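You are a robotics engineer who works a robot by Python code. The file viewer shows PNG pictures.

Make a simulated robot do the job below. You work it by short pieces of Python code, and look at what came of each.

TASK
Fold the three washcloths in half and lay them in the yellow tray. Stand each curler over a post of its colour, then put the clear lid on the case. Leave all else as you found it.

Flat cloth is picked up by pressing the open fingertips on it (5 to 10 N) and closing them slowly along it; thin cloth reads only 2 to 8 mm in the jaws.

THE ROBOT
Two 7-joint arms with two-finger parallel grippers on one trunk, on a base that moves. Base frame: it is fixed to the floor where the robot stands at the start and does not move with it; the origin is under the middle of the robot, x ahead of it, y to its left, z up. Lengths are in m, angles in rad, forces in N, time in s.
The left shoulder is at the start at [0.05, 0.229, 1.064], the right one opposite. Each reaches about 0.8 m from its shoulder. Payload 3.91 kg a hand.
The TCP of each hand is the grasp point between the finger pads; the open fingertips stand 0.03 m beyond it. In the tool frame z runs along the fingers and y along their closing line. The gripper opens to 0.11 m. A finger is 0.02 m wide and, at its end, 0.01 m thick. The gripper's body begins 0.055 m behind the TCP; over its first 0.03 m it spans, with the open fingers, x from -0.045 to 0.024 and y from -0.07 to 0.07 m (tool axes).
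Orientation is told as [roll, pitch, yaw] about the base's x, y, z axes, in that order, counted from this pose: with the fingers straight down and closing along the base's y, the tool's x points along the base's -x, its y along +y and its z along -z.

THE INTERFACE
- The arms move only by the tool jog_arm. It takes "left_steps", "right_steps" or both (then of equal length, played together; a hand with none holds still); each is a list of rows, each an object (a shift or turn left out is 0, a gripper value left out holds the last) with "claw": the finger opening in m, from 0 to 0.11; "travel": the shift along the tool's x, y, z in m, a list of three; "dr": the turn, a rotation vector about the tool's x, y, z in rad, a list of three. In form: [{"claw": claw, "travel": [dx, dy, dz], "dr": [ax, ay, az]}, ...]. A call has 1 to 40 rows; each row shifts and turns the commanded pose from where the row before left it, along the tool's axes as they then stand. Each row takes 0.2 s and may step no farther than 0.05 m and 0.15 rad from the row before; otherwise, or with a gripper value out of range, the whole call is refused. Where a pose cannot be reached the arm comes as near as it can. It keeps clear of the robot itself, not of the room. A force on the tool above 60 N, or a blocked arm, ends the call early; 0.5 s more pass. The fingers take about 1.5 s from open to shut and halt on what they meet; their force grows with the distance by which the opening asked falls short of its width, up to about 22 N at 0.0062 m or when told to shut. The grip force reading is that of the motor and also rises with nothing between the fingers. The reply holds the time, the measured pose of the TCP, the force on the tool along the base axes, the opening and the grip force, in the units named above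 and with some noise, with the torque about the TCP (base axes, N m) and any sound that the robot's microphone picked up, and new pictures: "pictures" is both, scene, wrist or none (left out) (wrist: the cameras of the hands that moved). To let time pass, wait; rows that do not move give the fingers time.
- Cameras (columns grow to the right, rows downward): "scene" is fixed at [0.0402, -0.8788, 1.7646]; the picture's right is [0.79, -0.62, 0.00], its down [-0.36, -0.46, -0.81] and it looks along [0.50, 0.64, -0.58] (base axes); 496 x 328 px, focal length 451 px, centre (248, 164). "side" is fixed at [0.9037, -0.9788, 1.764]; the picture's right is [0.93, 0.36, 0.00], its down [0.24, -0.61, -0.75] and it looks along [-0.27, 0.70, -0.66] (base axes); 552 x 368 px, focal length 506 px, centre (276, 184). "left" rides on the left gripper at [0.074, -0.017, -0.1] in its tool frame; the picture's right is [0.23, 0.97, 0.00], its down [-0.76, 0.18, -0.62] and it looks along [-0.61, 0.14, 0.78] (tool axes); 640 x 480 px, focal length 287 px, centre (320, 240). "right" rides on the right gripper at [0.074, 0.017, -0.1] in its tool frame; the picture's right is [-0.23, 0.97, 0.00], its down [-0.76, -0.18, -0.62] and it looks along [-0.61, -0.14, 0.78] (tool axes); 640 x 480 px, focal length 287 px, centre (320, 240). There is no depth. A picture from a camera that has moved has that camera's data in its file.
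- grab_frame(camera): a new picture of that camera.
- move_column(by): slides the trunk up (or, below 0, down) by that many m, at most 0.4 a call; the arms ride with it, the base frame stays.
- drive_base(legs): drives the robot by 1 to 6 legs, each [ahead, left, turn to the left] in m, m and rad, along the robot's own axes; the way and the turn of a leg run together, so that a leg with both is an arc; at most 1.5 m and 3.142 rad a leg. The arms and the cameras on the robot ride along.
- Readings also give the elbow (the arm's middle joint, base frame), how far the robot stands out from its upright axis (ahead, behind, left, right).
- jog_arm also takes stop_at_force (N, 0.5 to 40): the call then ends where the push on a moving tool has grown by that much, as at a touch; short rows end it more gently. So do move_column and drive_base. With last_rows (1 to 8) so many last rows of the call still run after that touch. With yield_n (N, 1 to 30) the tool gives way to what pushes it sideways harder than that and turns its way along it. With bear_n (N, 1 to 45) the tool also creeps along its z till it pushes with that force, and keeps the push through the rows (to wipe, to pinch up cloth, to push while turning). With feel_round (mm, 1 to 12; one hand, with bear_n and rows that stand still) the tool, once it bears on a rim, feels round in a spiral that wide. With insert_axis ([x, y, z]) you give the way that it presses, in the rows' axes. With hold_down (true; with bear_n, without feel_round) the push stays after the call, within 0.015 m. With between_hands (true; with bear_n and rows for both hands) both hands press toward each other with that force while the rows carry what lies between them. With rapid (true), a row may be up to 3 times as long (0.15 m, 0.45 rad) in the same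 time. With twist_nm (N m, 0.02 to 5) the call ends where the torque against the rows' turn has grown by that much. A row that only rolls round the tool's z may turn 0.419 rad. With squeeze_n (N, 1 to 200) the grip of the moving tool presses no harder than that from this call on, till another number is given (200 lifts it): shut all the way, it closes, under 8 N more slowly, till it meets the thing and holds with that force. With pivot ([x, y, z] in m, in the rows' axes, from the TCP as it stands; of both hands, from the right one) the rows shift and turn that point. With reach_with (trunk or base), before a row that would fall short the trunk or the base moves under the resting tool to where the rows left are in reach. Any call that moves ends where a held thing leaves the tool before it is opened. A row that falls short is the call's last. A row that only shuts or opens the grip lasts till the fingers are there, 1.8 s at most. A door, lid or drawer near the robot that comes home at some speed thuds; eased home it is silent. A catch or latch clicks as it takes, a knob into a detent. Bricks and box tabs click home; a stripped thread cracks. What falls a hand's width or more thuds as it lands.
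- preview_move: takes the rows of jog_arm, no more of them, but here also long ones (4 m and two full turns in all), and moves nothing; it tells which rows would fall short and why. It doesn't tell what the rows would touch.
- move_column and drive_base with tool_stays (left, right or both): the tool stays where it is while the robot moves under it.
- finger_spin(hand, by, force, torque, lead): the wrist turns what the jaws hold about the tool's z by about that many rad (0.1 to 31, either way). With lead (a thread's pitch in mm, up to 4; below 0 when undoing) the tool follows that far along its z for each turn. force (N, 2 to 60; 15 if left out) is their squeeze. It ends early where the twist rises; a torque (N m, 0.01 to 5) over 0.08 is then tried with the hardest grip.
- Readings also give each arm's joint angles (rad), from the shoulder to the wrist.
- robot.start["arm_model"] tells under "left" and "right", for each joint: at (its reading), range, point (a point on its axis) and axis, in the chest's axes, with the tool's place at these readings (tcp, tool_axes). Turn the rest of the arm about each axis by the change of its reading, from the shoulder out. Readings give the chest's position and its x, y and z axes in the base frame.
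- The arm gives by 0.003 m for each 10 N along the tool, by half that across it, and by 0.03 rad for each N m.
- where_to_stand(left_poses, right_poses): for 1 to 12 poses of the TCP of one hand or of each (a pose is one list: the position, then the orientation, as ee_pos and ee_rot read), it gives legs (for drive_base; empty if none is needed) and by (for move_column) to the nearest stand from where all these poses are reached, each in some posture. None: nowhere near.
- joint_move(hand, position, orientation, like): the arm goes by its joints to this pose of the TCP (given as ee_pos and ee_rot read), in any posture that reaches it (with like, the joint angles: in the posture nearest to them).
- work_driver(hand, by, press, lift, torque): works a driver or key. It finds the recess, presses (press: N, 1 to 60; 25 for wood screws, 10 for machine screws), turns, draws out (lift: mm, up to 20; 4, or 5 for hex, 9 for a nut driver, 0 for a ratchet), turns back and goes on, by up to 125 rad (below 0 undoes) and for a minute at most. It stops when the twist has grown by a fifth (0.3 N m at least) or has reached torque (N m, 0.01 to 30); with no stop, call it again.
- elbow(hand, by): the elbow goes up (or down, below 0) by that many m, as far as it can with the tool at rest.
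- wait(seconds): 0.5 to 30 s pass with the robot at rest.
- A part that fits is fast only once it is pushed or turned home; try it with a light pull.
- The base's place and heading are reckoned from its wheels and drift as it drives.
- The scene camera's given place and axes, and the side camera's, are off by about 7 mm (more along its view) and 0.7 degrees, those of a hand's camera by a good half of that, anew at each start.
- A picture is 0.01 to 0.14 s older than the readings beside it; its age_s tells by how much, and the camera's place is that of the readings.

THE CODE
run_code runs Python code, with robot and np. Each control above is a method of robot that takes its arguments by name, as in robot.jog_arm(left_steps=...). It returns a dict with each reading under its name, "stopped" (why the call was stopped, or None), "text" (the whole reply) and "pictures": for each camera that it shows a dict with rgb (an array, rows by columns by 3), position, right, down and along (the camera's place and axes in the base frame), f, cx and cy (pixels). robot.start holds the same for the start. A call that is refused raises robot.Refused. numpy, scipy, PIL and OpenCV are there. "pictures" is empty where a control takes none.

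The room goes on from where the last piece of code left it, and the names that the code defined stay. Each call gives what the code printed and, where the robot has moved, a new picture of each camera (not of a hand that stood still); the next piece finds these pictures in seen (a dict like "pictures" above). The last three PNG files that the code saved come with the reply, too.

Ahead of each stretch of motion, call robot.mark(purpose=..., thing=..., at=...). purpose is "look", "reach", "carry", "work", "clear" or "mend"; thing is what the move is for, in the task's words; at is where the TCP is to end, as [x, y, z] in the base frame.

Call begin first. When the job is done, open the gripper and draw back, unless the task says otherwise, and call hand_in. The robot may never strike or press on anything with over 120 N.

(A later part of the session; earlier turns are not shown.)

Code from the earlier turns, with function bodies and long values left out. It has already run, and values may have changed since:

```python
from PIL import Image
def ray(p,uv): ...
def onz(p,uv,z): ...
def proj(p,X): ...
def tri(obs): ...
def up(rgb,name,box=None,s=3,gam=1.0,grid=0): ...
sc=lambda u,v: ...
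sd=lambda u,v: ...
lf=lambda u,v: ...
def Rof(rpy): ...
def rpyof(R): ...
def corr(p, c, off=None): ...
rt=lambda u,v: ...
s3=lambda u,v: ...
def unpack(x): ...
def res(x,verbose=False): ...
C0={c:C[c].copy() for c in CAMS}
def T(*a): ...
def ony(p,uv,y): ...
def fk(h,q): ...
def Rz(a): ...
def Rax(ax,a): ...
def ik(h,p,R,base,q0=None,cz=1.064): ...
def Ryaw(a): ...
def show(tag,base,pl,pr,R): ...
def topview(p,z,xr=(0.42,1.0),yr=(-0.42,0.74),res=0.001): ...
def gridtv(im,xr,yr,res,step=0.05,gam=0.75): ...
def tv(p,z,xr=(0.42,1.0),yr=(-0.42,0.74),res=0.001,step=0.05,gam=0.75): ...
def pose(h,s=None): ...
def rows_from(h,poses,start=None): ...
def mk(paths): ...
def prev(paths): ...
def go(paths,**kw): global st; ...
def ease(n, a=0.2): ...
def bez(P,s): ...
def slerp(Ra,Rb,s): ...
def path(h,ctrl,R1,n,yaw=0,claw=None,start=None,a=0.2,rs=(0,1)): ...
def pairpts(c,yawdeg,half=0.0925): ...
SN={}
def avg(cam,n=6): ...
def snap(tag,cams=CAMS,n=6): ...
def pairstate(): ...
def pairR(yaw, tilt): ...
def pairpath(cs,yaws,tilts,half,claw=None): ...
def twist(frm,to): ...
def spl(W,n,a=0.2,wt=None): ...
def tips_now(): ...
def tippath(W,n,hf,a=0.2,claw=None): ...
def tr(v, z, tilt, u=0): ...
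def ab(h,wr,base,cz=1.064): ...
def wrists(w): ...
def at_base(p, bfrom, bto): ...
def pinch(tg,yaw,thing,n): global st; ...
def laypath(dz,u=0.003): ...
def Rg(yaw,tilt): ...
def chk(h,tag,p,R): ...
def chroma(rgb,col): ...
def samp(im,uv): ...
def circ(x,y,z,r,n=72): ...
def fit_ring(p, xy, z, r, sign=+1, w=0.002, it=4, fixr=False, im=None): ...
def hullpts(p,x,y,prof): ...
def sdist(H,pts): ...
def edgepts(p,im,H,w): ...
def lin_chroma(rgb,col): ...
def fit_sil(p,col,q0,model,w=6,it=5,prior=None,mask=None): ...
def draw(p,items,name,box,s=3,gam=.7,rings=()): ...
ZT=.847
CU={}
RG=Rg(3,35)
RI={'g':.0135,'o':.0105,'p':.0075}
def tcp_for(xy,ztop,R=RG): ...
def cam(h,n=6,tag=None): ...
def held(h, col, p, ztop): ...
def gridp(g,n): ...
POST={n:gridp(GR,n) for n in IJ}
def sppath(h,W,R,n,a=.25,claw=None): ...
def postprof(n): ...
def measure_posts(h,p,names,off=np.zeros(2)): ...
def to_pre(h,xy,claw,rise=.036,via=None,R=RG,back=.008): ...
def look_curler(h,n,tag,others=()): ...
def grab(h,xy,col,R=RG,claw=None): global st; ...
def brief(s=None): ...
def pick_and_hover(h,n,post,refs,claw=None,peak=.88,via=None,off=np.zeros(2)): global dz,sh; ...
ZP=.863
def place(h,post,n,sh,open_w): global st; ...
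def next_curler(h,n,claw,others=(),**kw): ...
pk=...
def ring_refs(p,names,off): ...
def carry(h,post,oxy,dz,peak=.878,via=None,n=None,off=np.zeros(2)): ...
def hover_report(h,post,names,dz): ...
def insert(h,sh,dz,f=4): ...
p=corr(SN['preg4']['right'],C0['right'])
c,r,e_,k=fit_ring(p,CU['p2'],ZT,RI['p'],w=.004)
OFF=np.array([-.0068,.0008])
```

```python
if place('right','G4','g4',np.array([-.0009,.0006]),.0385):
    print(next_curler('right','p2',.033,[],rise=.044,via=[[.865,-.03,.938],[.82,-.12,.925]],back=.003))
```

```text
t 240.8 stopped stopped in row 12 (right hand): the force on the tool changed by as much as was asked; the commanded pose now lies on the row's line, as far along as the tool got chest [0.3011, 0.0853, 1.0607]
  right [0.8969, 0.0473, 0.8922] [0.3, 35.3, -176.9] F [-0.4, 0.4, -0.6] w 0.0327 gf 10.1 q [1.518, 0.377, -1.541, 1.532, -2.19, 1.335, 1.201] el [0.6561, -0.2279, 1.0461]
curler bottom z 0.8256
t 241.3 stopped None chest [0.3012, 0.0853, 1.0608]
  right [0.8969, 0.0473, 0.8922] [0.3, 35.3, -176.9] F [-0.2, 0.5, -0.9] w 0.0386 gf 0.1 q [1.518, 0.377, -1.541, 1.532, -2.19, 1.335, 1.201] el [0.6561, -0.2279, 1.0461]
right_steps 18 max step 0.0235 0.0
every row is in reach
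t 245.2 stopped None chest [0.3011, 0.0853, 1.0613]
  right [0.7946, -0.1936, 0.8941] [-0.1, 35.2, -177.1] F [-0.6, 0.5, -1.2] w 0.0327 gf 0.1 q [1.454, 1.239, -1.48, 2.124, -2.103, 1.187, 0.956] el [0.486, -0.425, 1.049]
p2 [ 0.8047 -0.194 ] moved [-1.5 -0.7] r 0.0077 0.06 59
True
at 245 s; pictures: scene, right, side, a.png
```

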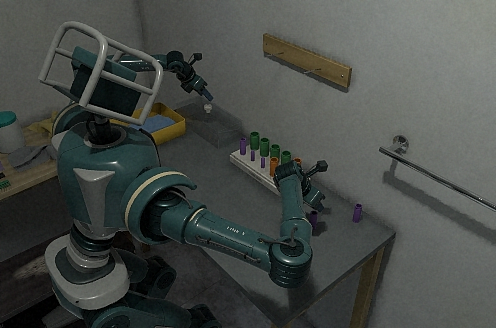

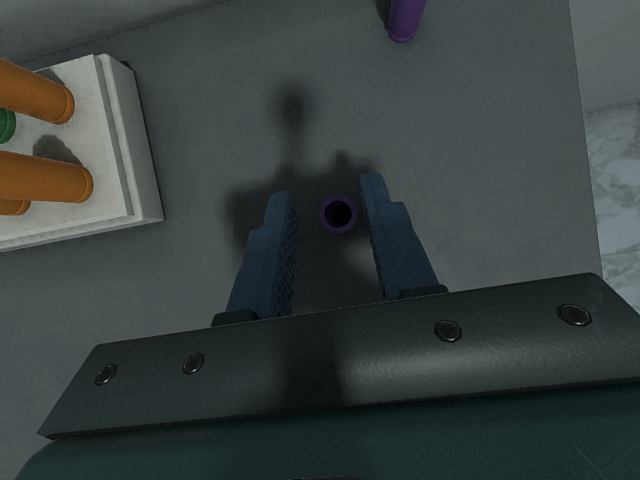

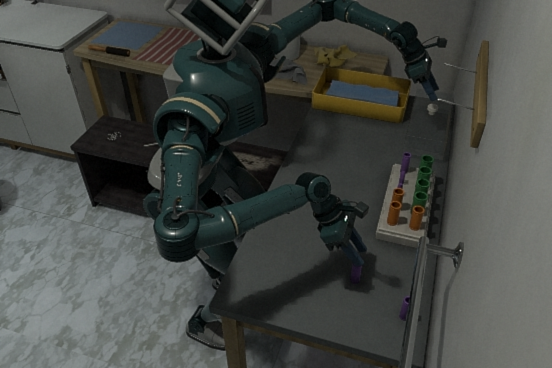

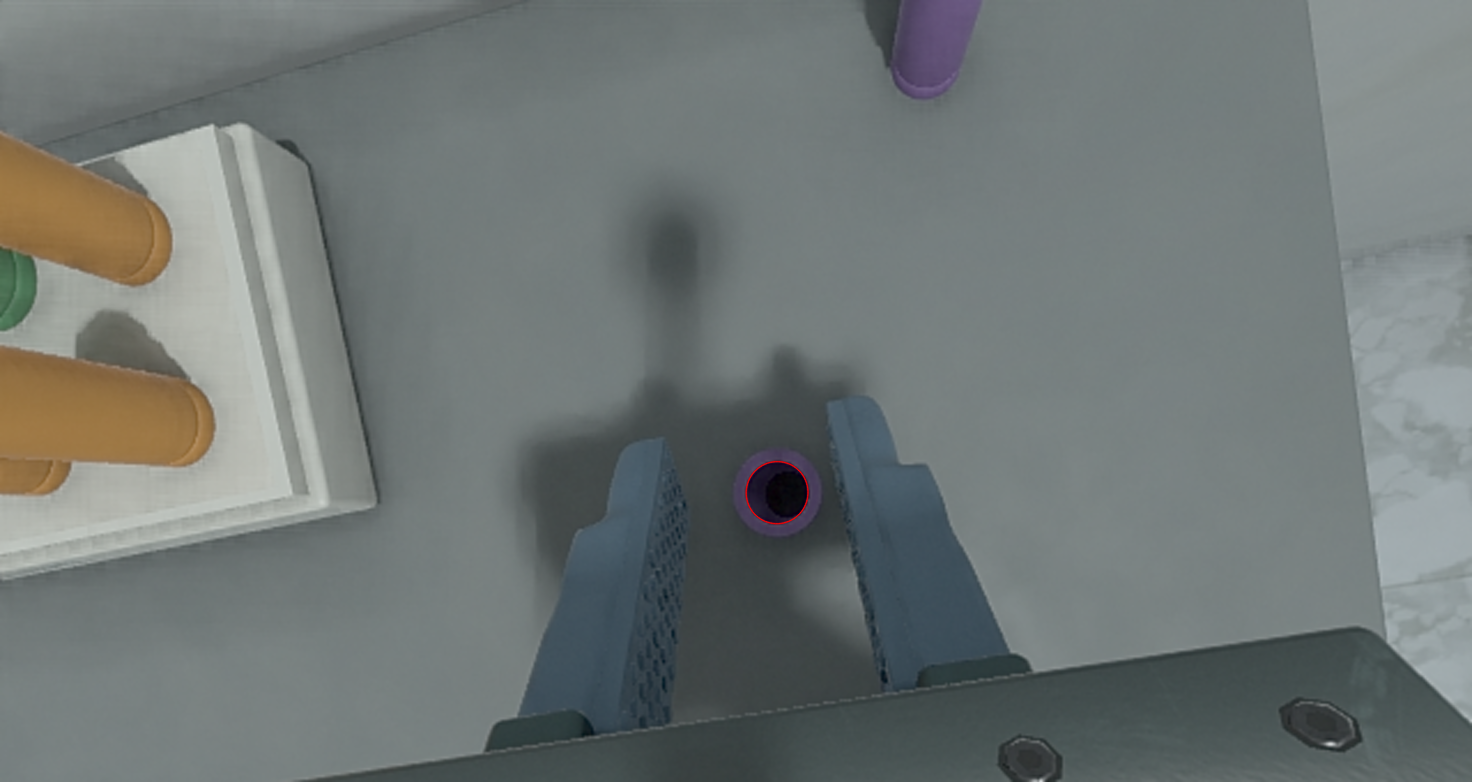

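```python
CU['p2']=CU['p2']-[0,.0011]
OFF=np.array([-.0063,.001])
pick_and_hover('right','p2','P2',['P3','G1','G2','G3','G4','P1'],peak=.902,off=OFF)
```

```text
t 246.6 stopped None chest [0.3012, 0.0853, 1.0613]
  right [0.7949, -0.1958, 0.8523] [-0.2, 35.1, -177.1] F [-0.3, 0.4, -1.0] w 0.0327 gf 0.1 q [1.36, 1.236, -1.517, 2.105, -2.21, 1.103, 0.998] el [0.4861, -0.424, 1.0369]
width 0.0215 11.6 None
held ring [ 0.8056 -0.1943] vs nominal [0.0005 0.0012] r 0.0078 0.06 54
right_steps 26 max step 0.0241 0.0
every row is in reach
t 253.3 stopped None chest [0.3012, 0.0853, 1.061]
  right [0.8334, 0.1534, 0.9398] [-0.4, 35.1, -177.2] F [-0.3, 0.6, -1.2] w 0.0215 gf 11.1 q [1.621, 0.115, -1.524, 1.531, -2.124, 1.511, 1.4] el [0.668, -0.1479, 1.0781]
held ring [0.8443 0.155 ] vs nominal [0.0006 0.001 ] r 0.0078 0.08 58
   P3 [-7.4  1.7] 0.49 50
   ring G1 [-7.3 -0.2] 0.0137 0.08 60
   ring G2 [-8.2  0.5] 0.0136 0.07 60
   ring G3 [-8.5  1.2] 0.0135 0.07 60
   ring G4 [-8.8  2.7] 0.0134 0.07 60
   ring P1 [-6.4  0.3] 0.0077 0.08 60
post offset [-7.8  0.9] curler offset [-6.9  1.7] needed shift mm [-0.8 -0.8]
at 253 s; pictures: scene, right, side, a.png, b.png
```

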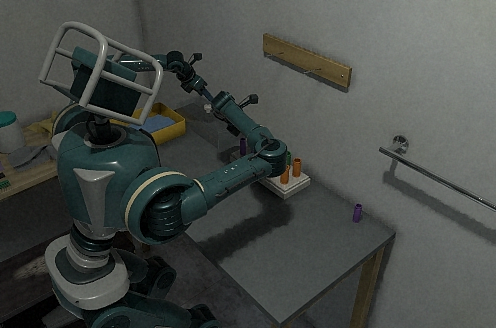

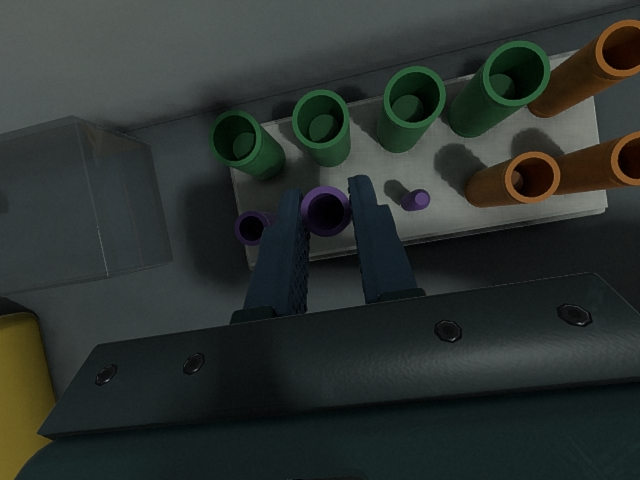

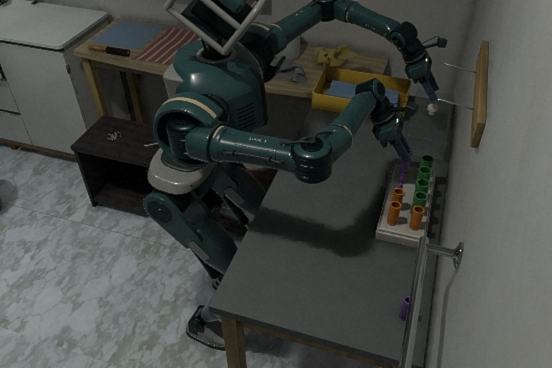

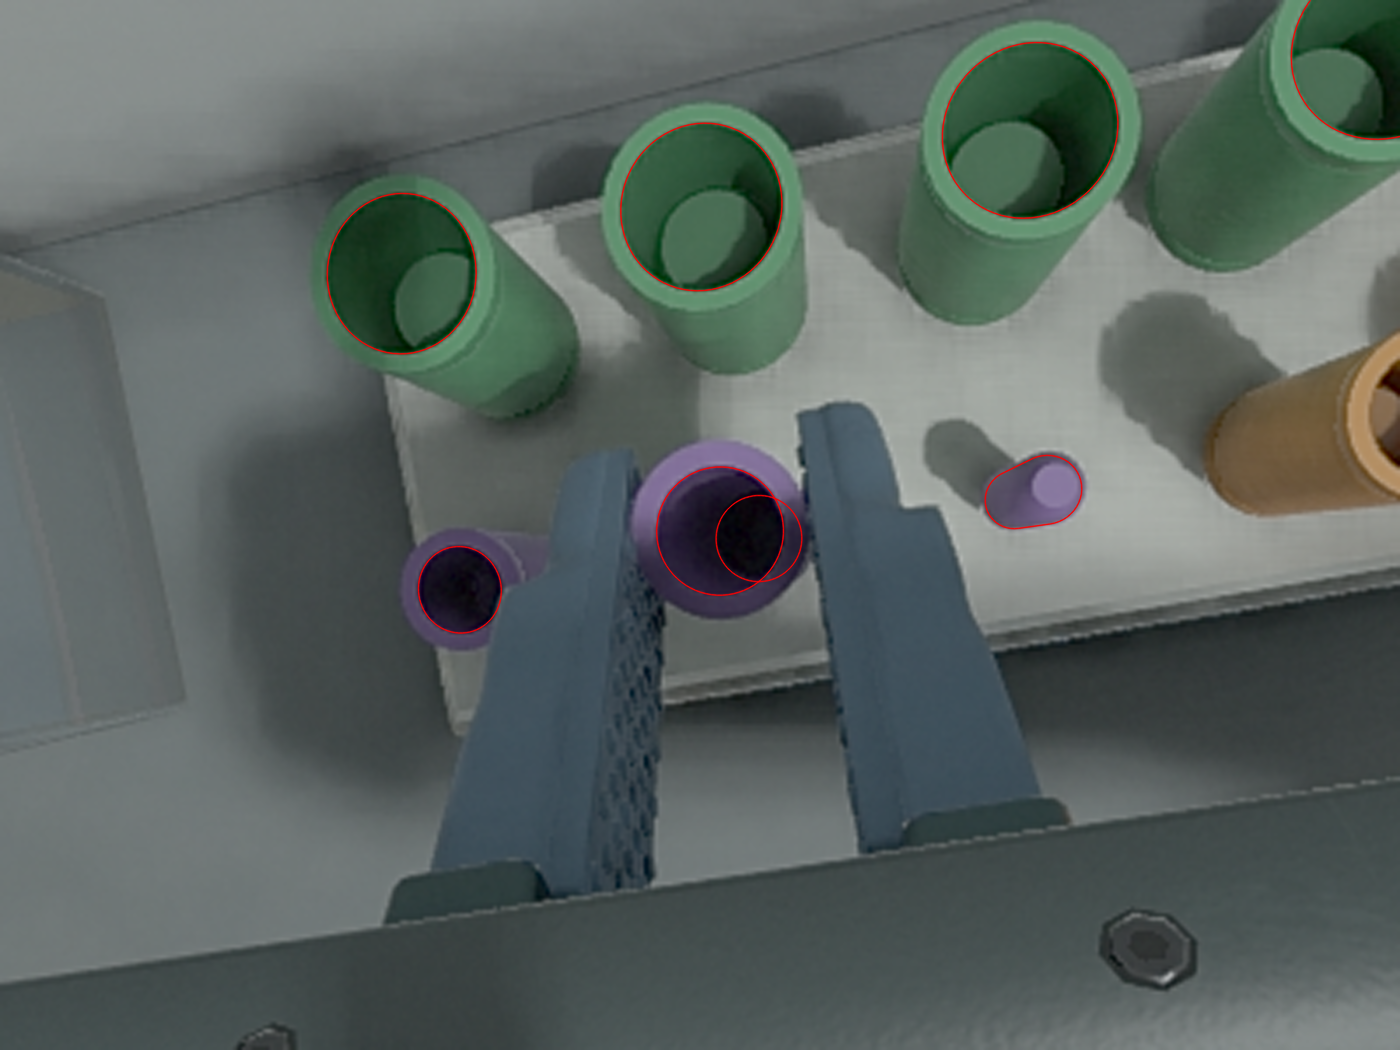

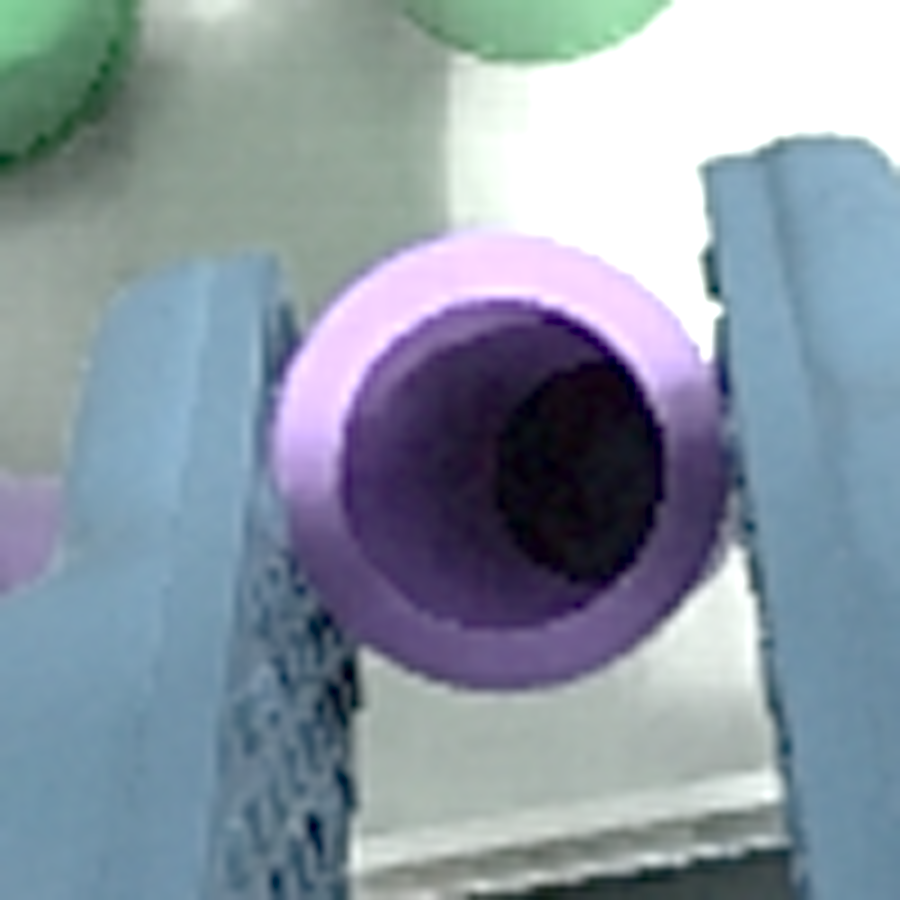

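```python
if place('right','P2','p2',np.array([0,-.0007]),.030):
    t=pose('right')[0]; e=tcp_for(CU['p3'],ZT)+[0,-.001,.035]
    robot.mark(purpose='reach',thing='purple curler',at=[float(v) for v in tcp_for(CU['p3'],ZT)])
    pa=sppath('right',[t+[-.002,0,.024],t+[-.002,-.012,.044],np.array([.85,0,.938]),np.array([.895,-.14,.918]),np.array([.92,-.225,.896]),e],RG,25)
    pa['right']=[(p,R_,.034 if i>8 else None) for i,(p,R_,_) in enumerate(pa['right'])]
    if prev(pa):
        go(pa); p,ok=look_curler('right','p3','prep3'); print(ok)
        Qa=snap('bar',['scene','side'],4); up(Qa['scene']['rgb'],'b.png',(290,120,440,260),6,.6); up(Qa['side']['rgb'],'c.png',(330,190,480,340),6,.6)
```

```text
t 256.3 stopped stopped in row 12 (right hand): the force on the tool changed by as much as was asked; the commanded pose now lies on the row's line, as far along as the tool got chest [0.3011, 0.0853, 1.0609]
  right [0.8336, 0.1525, 0.8909] [0.0, 34.9, -177.0] F [-0.7, 0.4, -0.1] w 0.0215 gf 10.5 q [1.545, 0.117, -1.585, 1.532, -2.199, 1.457, 1.438] el [0.6689, -0.1479, 1.0521]
curler bottom z 0.8252
t 256.9 stopped None chest [0.3012, 0.0853, 1.061]
  right [0.8336, 0.1524, 0.8908] [0.0, 34.9, -177.0] F [-0.4, 0.4, -0.8] w 0.0304 gf 0.0 q [1.545, 0.117, -1.585, 1.534, -2.199, 1.457, 1.438] el [0.6689, -0.1479, 1.0521]
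right_steps 25 max step 0.0257 0.0
every row is in reach
t 262.4 stopped None chest [0.3012, 0.0854, 1.0615]
  right [0.9255, -0.2578, 0.8887] [0.0, 35.0, -176.9] F [-0.2, 0.4, -1.2] w 0.0343 gf 0.1 q [1.459, 1.021, -1.466, 1.494, -1.923, 1.031, 0.529] el [0.5438, -0.3901, 1.0441]
p3 [ 0.936  -0.2549] moved [0.4 0.6] r 0.0078 0.05 60
True
at 262 s; pictures: scene, right, side, a.png, b.png, c.png
```

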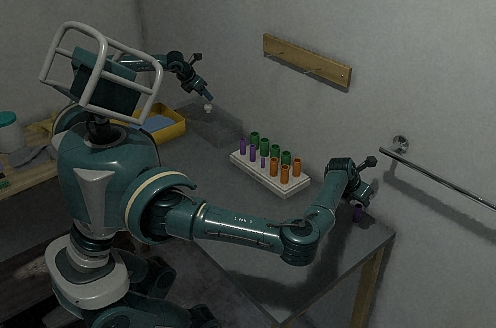

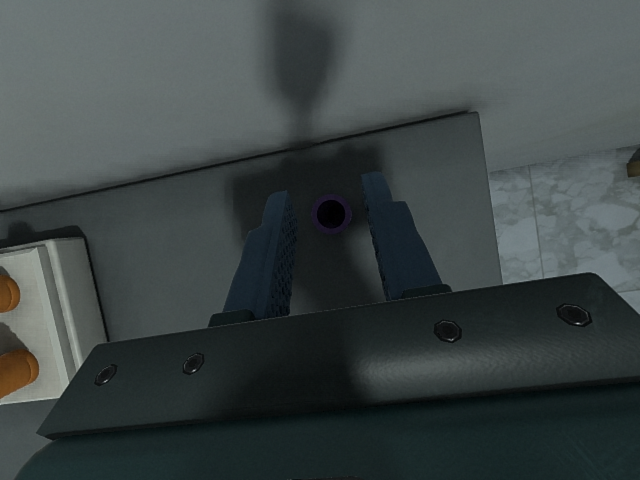

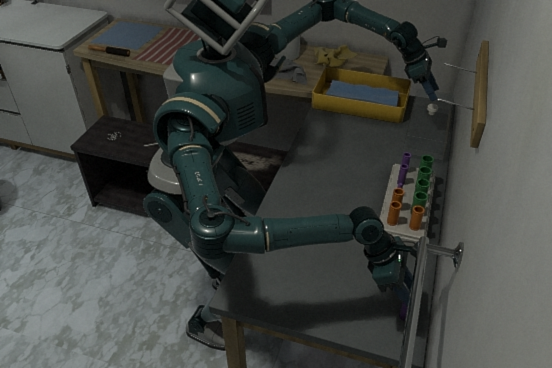

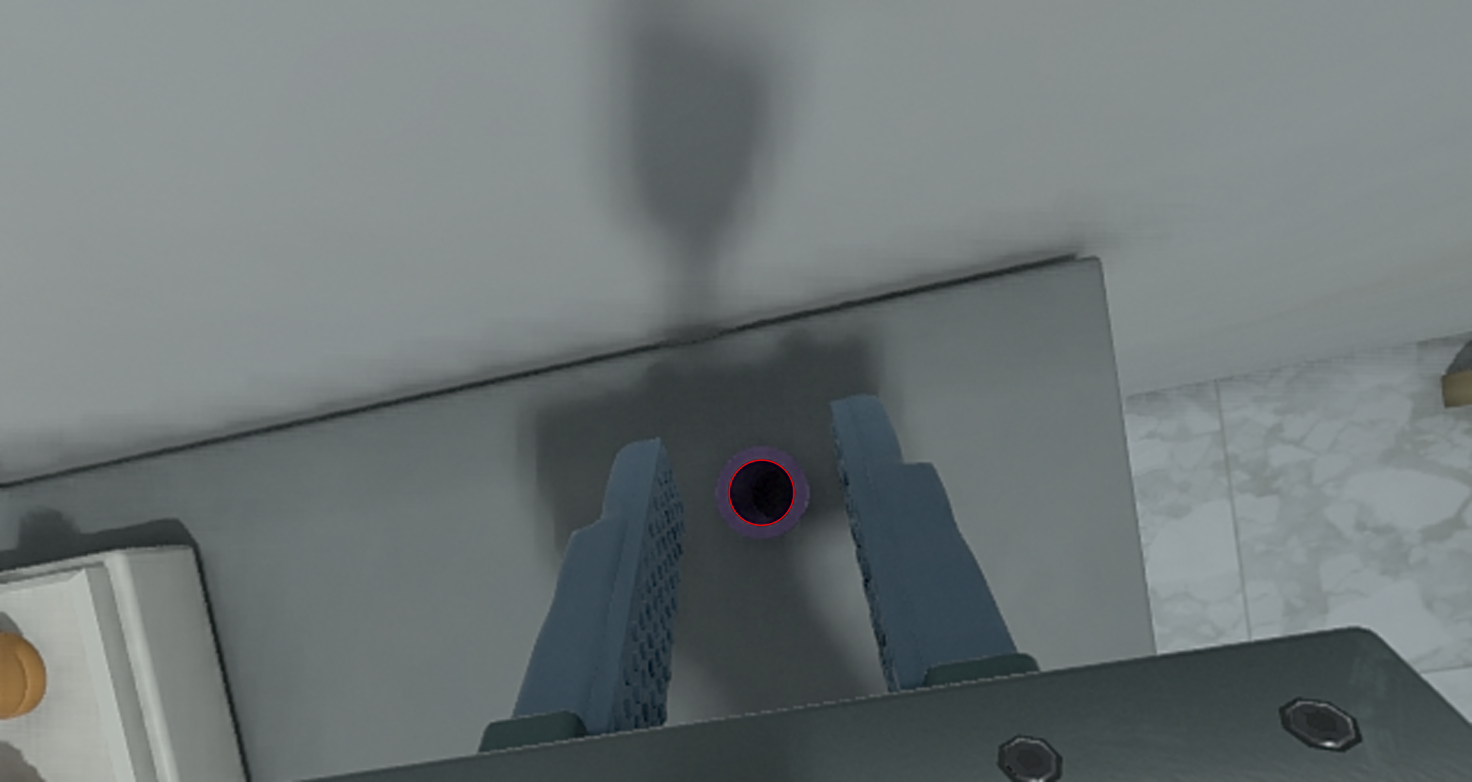

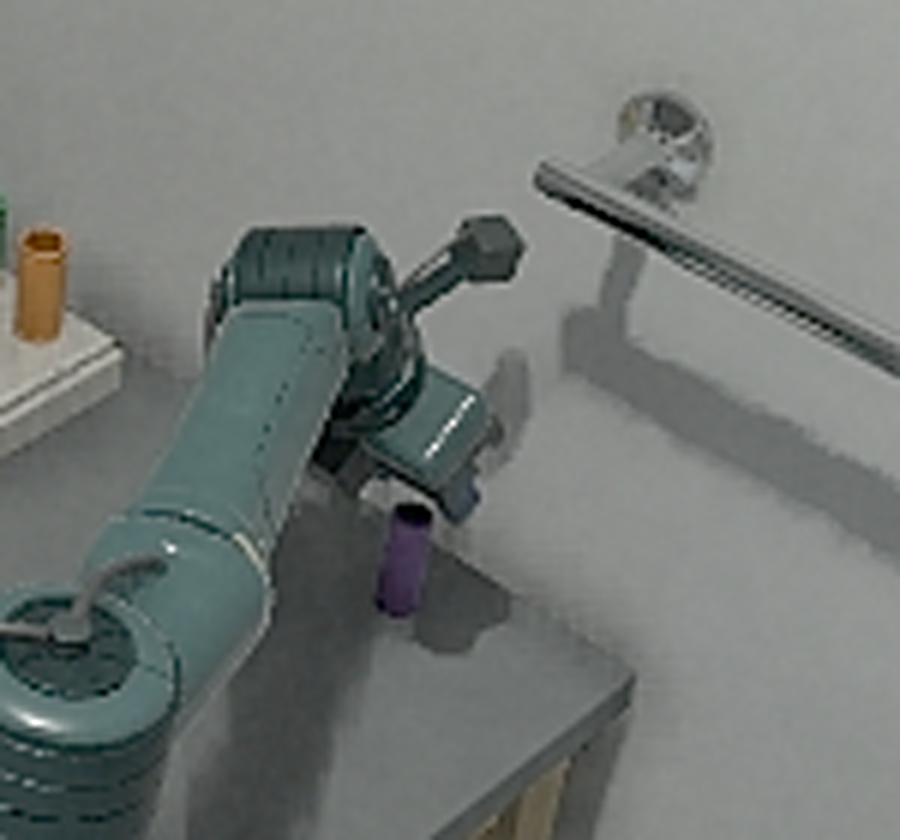

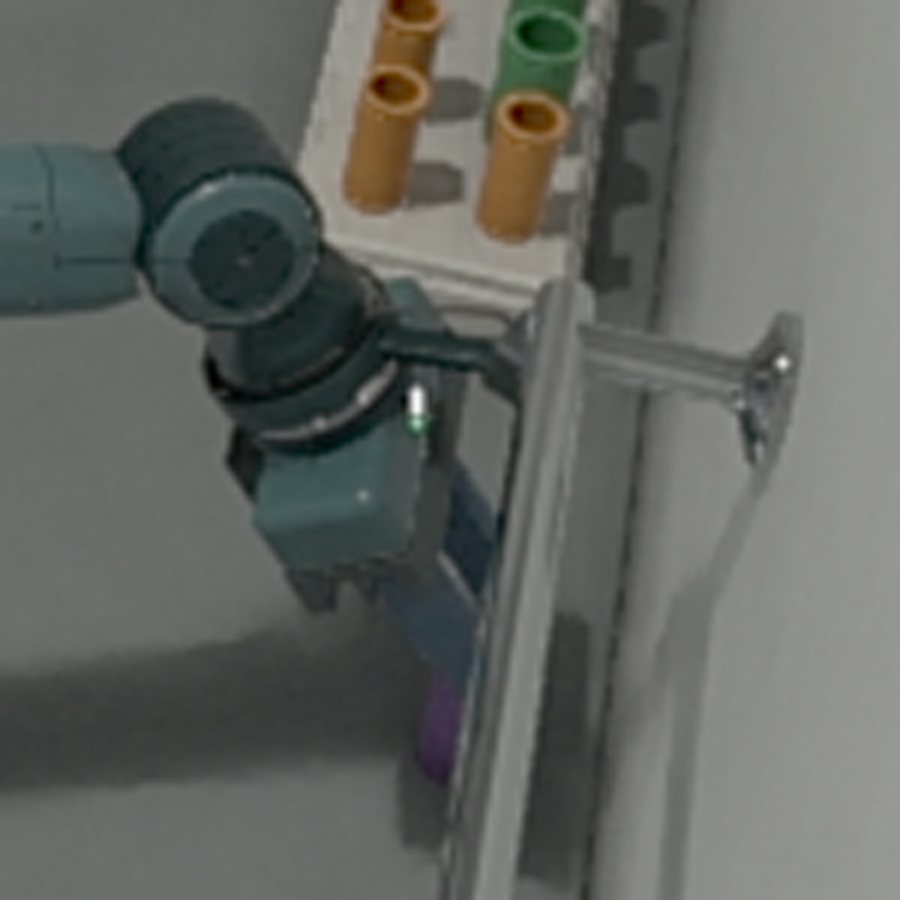

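```python
CU['p3']=CU['p3']-[0,.0011]
carry0=carry
def carry(h,post,oxy,dz,peak=.878,via=None,n=None,off=np.zeros(2)):
    t=pose(h)[0]; e=np.array([*(POST[post]+off-oxy),ZP+.010+dz])
    W=[t+[0,0,.015],t+[-.008,.025,.04],t+[-.028,.10,.095],np.array([e[0]+.015,-.06,peak+dz]),np.array([e[0],e[1]-.02,peak+dz]),np.array([e[0],e[1]-.003,peak+dz-.012]),e]
    return sppath(h,W,RG,25)
OFF=np.array([-.0068,.001])
pick_and_hover('right','p3','P3',['G2','G3','G4','P2','P1','O1'],peak=.902,off=OFF)
```

```text
t 263.7 stopped None chest [0.3012, 0.0853, 1.0609]
  right [0.9257, -0.2558, 0.852] [-0.1, 35.0, -177.0] F [-0.1, 0.3, -1.6] w 0.0343 gf 0.1 q [1.421, 1.012, -1.524, 1.484, -1.955, 0.946, 0.565] el [0.545, -0.3889, 1.035]
width 0.0208 10.5 None
held ring [ 0.936  -0.2544] vs nominal [-0.      0.0008] r 0.0078 0.06 58
right_steps 25 max step 0.0224 0.0
every row is in reach
t 270.3 stopped None chest [0.3012, 0.0853, 1.061]
  right [0.8379, 0.0989, 0.9376] [0.4, 34.8, -177.2] F [-0.1, 0.5, -1.3] w 0.0208 gf 10.6 q [1.618, 0.278, -1.525, 1.658, -2.117, 1.506, 1.37] el [0.663, -0.1978, 1.076]
held ring [0.8484 0.1003] vs nominal [0.0002 0.0011] r 0.0078 0.05 55
   ring G2 [-6.9  0.5] 0.0138 0.07 60
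   ring G3 [-7.2  0.5] 0.0136 0.07 60
   ring G4 [-7.5  1.2] 0.0135 0.07 60
   ring P2 [-6.7  0.2] 0.0077 0.08 60
   ring P1 [-5.7  1.2] 0.0078 0.07 60
   ring O1 [-6.7  0.8] 0.0106 0.07 59
post offset [-6.8  0.6] curler offset [-5.5  1.2] needed shift mm [-1.3 -0.5]
at 270 s; pictures: scene, right, side, a.png, b.png
```

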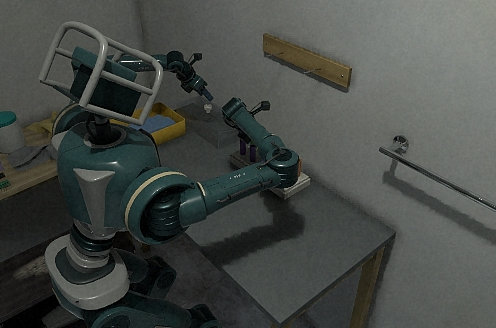

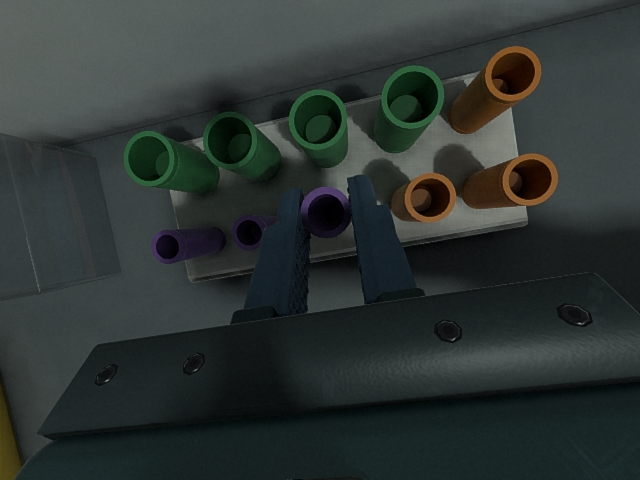

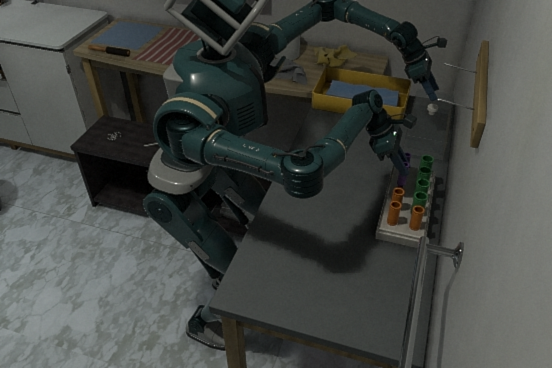

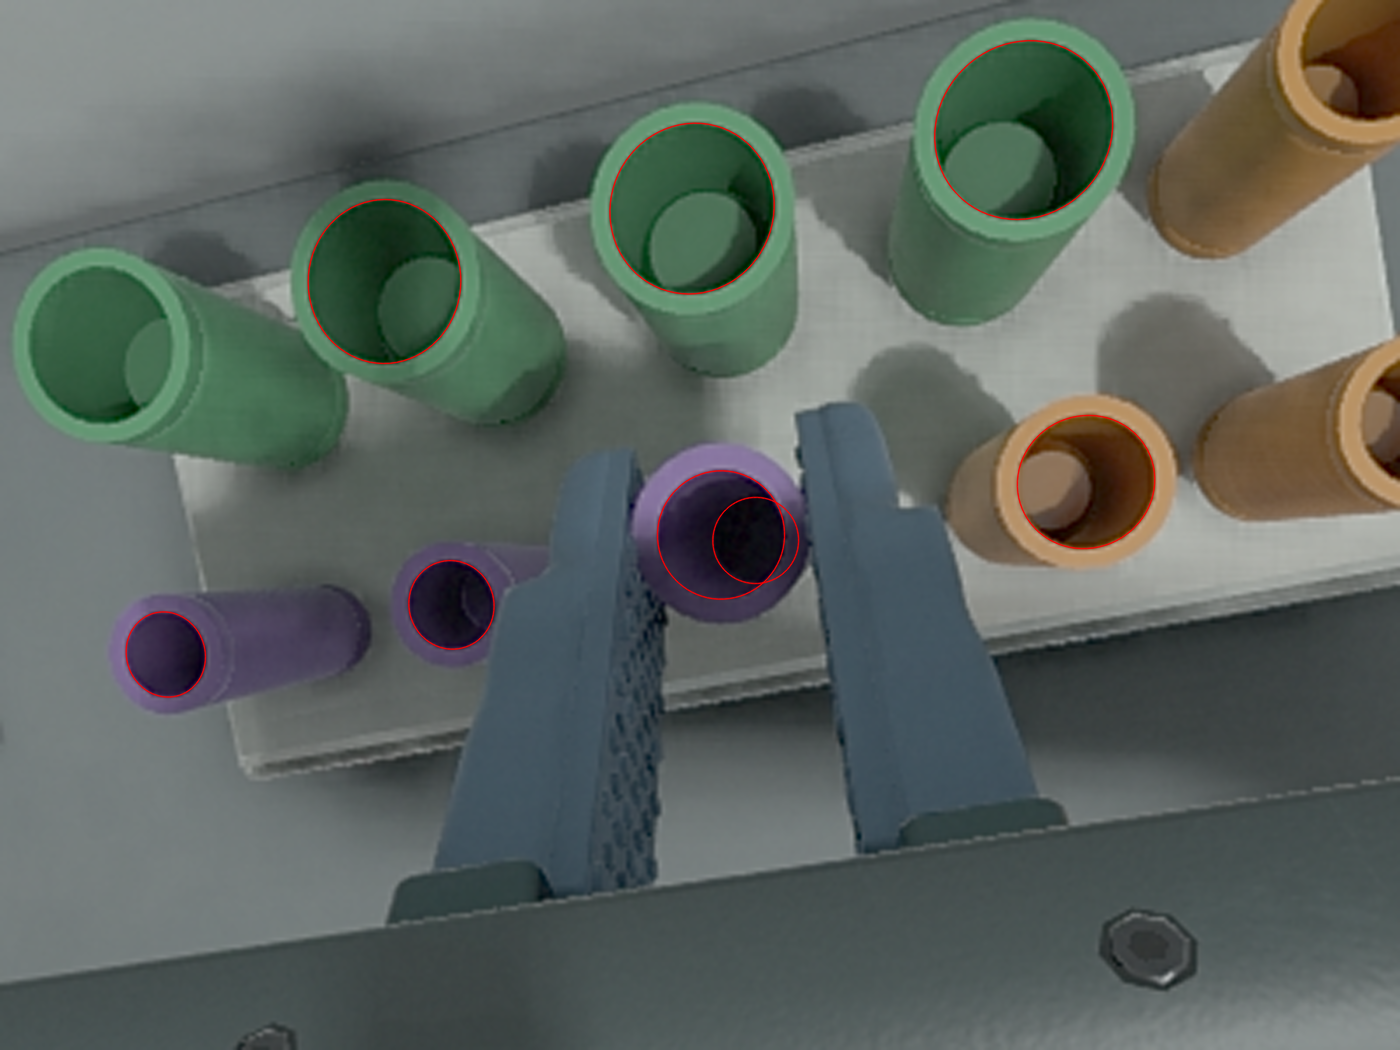

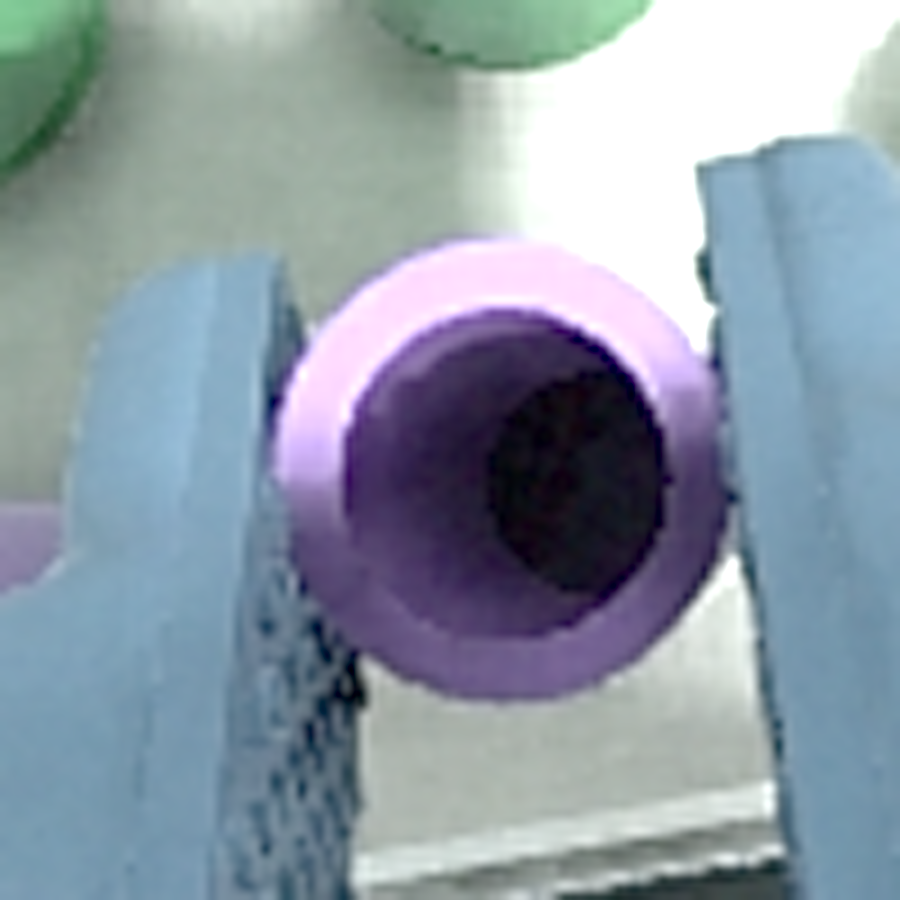

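```python
if place('right','P3','p3',np.array([-.0011,-.0004]),.030):
    t=pose('right')[0]; e=np.array([.725,-.135,.925]); Re=Rg(42,57)
    robot.mark(purpose='clear',thing='purple curler',at=[float(v) for v in e])
    Pp=spl([t,t+[-.004,0,.022],t+[-.02,-.003,.042],np.array([.765,0,.94]),e],18,.25)
    pa={'right':[(p,slerp(RG,Re,float(np.clip((i-4)/13,0,1))),.05 if i>7 else None) for i,p in enumerate(Pp)]}
    if prev(pa):
        go(pa); pr=cam('right',8,tag='rview'); draw(pr,[],'a.png',(0,0,640,340),2.3,.6)
Image.fromarray(tv(pk,.858,(.79,.97),(.30,.68),.00026,.02,.9)).save('b.png')
```

```text
t 273.2 stopped stopped in row 12 (right hand): the force on the tool changed by as much as was asked; the commanded pose now lies on the row's line, as far along as the tool got chest [0.301, 0.0851, 1.0619]
  right [0.8368, 0.0989, 0.8904] [-0.1, 35.1, -177.1] F [-0.5, 0.6, -0.8] w 0.0208 gf 10.7 q [1.546, 0.286, -1.592, 1.676, -2.203, 1.431, 1.421] el [0.663, -0.2009, 1.0541]
curler bottom z 0.8247
t 273.8 stopped None chest [0.3011, 0.0851, 1.0619]
  right [0.8368, 0.099, 0.8903] [-0.1, 35.1, -177.0] F [-0.2, 0.6, -1.2] w 0.03 gf 0.1 q [1.546, 0.286, -1.592, 1.676, -2.203, 1.431, 1.421] el [0.663, -0.2009, 1.0541]
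right_steps 18 max step 0.0246 0.06
every row is in reach
t 277.8 stopped None chest [0.301, 0.0851, 1.0622]
  right [0.725, -0.136, 0.9257] [0.3, 57.2, -137.6] F [0.6, 0.4, -0.5] w 0.0498 gf 0.1 q [1.44, 1.559, -1.576, 2.358, -1.852, 0.489, 0.215] el [0.3918, -0.4508, 1.0591]
at 278 s; pictures: scene, right, side, a.png, b.png
```

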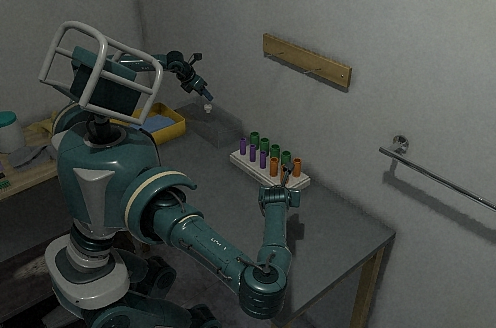

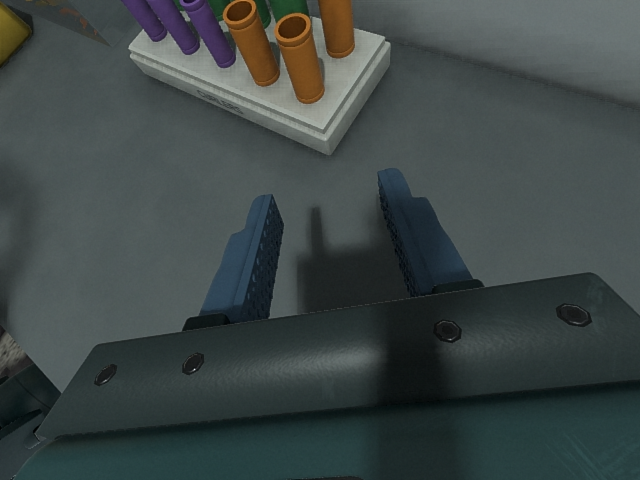

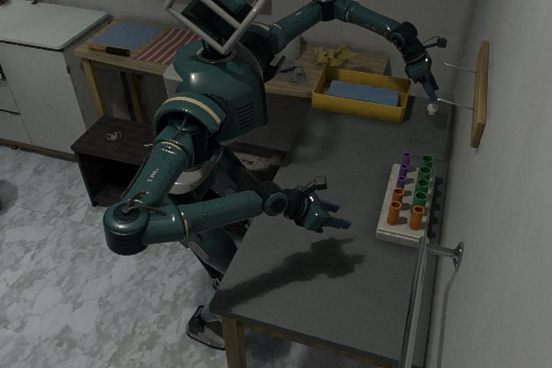

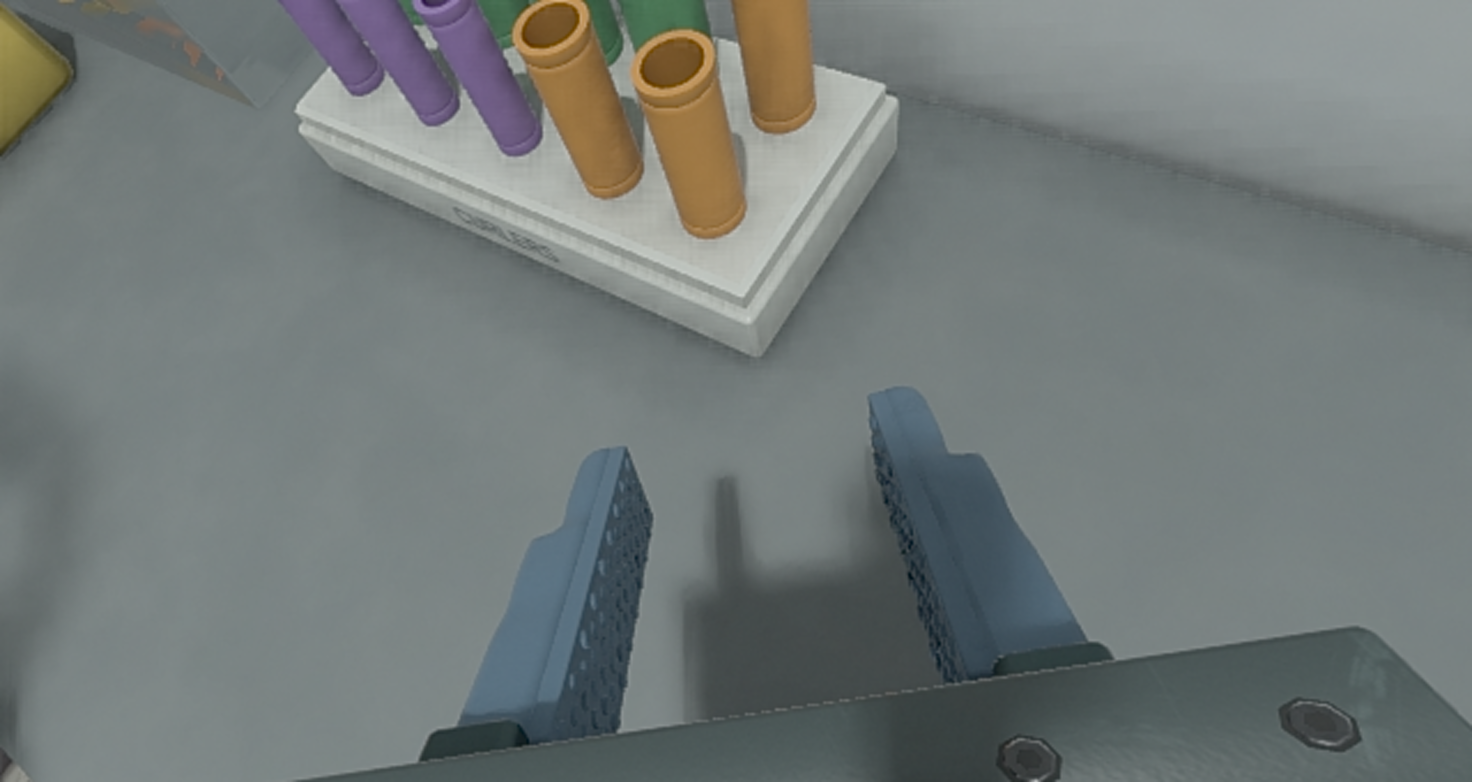

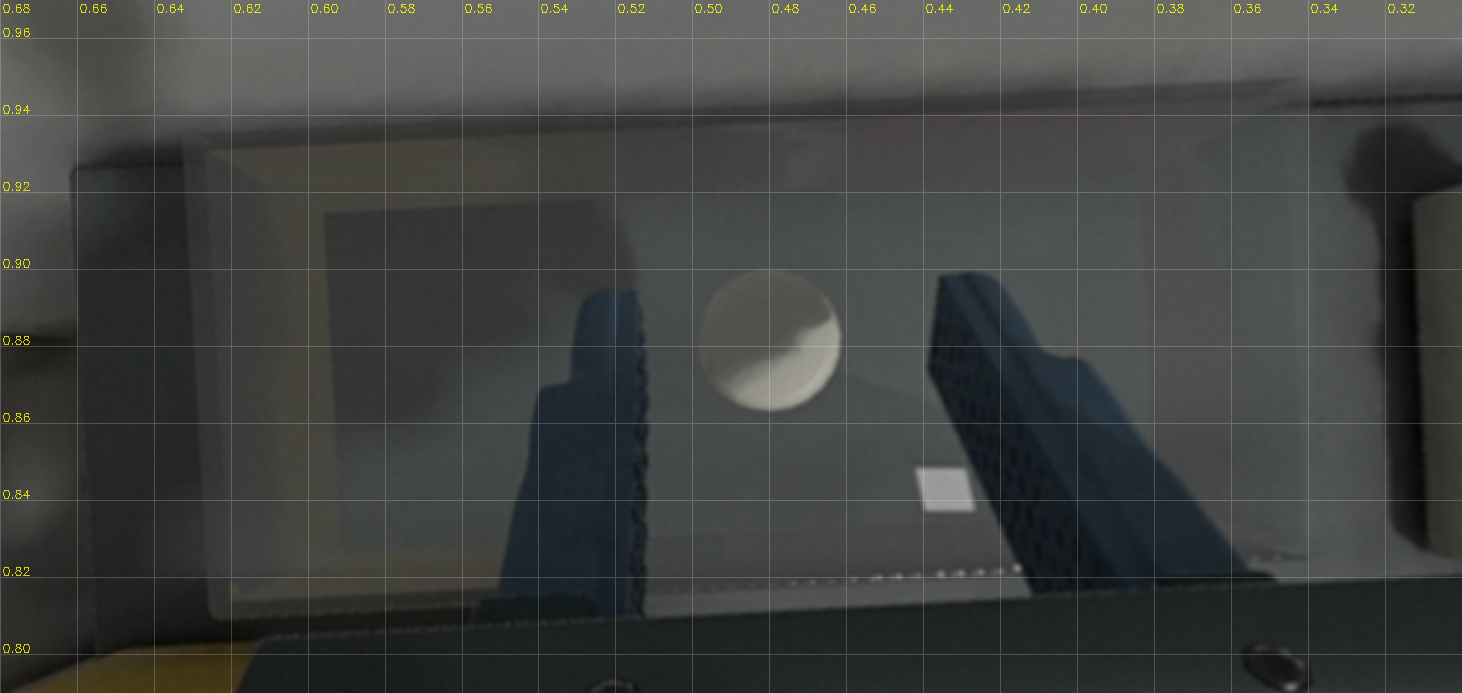

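```python
V=lambda k,h='left':corr(SN[k][h],C0[h])
f23=lambda u,v:np.array([u,v])/2.3
print('lid NR top',tri([(V('c5'),f23(789,345)),(V('preo2'),f23(957,425)),(V('preo1'),f23(1162,423)),(V('knob0'),f23(1036,703))]))
print('lid NR bottom',tri([(V('c5'),f23(741,394)),(V('preo1'),f23(1008,447)),(V('prep1'),f23(587,395)),(V('c0'),f23(415,275))]))
print('lid FR top',tri([(V('c1'),f23(617,40)),(V('knob0'),f23(1121,381))]))
print('case step NR',tri([(V('rview','right'),f23(745,297)),(V('prep2','right'),f23(293,496)),(V('s12','right'),np.array([672/6,150+221/6]))]))
print('case step FR',tri([(V('rview','right'),f23(886,85)),(V('prep2','right'),f23(214,125)),(V('preg2','right'),f23(493,417))]))
for k,(u,v) in {'NR':(745,297),'FR':(886,85),'NL':(297,108)}.items(): print(k,onz(V('rview','right'),f23(u,v),.824))
for k,(u,v) in {'NRb':(760,357),'FRb':(897,146),'NLb':(333,170)}.items(): print(k,onz(V('rview','right'),f23(u,v),.7865))
up(V('preo1')['rgb'],'a.png',(250,0,370,60),10,.8)
Qa=snap('lid0',['scene','side'],10); up(Qa['side']['rgb'],'b.png',(400,80,470,170),12,.7)
Image.fromarray(np.vstack([tv(V(k),.823,(.80,.96),(-.07,.27),.00026,.02,.8) for k in('hO1','c0')])).save('c.png')
```

```text
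lid NR top (array([0.82679978, 0.3348083 , 0.85468096]), [array([-2.5,  1.7]), array([-2.6,  0.4]), array([-0.2,  0.7]), array([ 3.9, -1.3])])
lid NR bottom (array([0.82746933, 0.33555858, 0.77728245]), [array([-0.7,  0.2]), array([ 0.7, -0.9]), array([0. , 0.2]), array([0.2, 0.5])])
lid FR top (array([0.9498276 , 0.34102956, 0.85936835]), [array([-0.6,  1.7]), array([ 0.8, -0.9])])
case step NR (array([ 0.8258867 , -0.03826261,  0.81823113]), [array([-0.3,  3.6]), array([ 1.1, -0.5]), array([-2.5,  3.4])])
case step FR (array([ 0.94019305, -0.03526702,  0.82326262]), [array([1.4, 1.6]), array([-1.6, -0.4]), array([-1.7,  0.1])])
NR [ 0.82595317 -0.03979529  0.824     ]
FR [ 0.94063149 -0.03343322  0.824     ]
NL [0.81663105 0.24720188 0.824     ]
NRb [ 0.82422049 -0.04102443  0.7865    ]
FRb [ 0.95091345 -0.03414669  0.7865    ]
NLb [0.81088569 0.25650112 0.7865    ]
at 278 s; pictures: a.png, b.png, c.png
```

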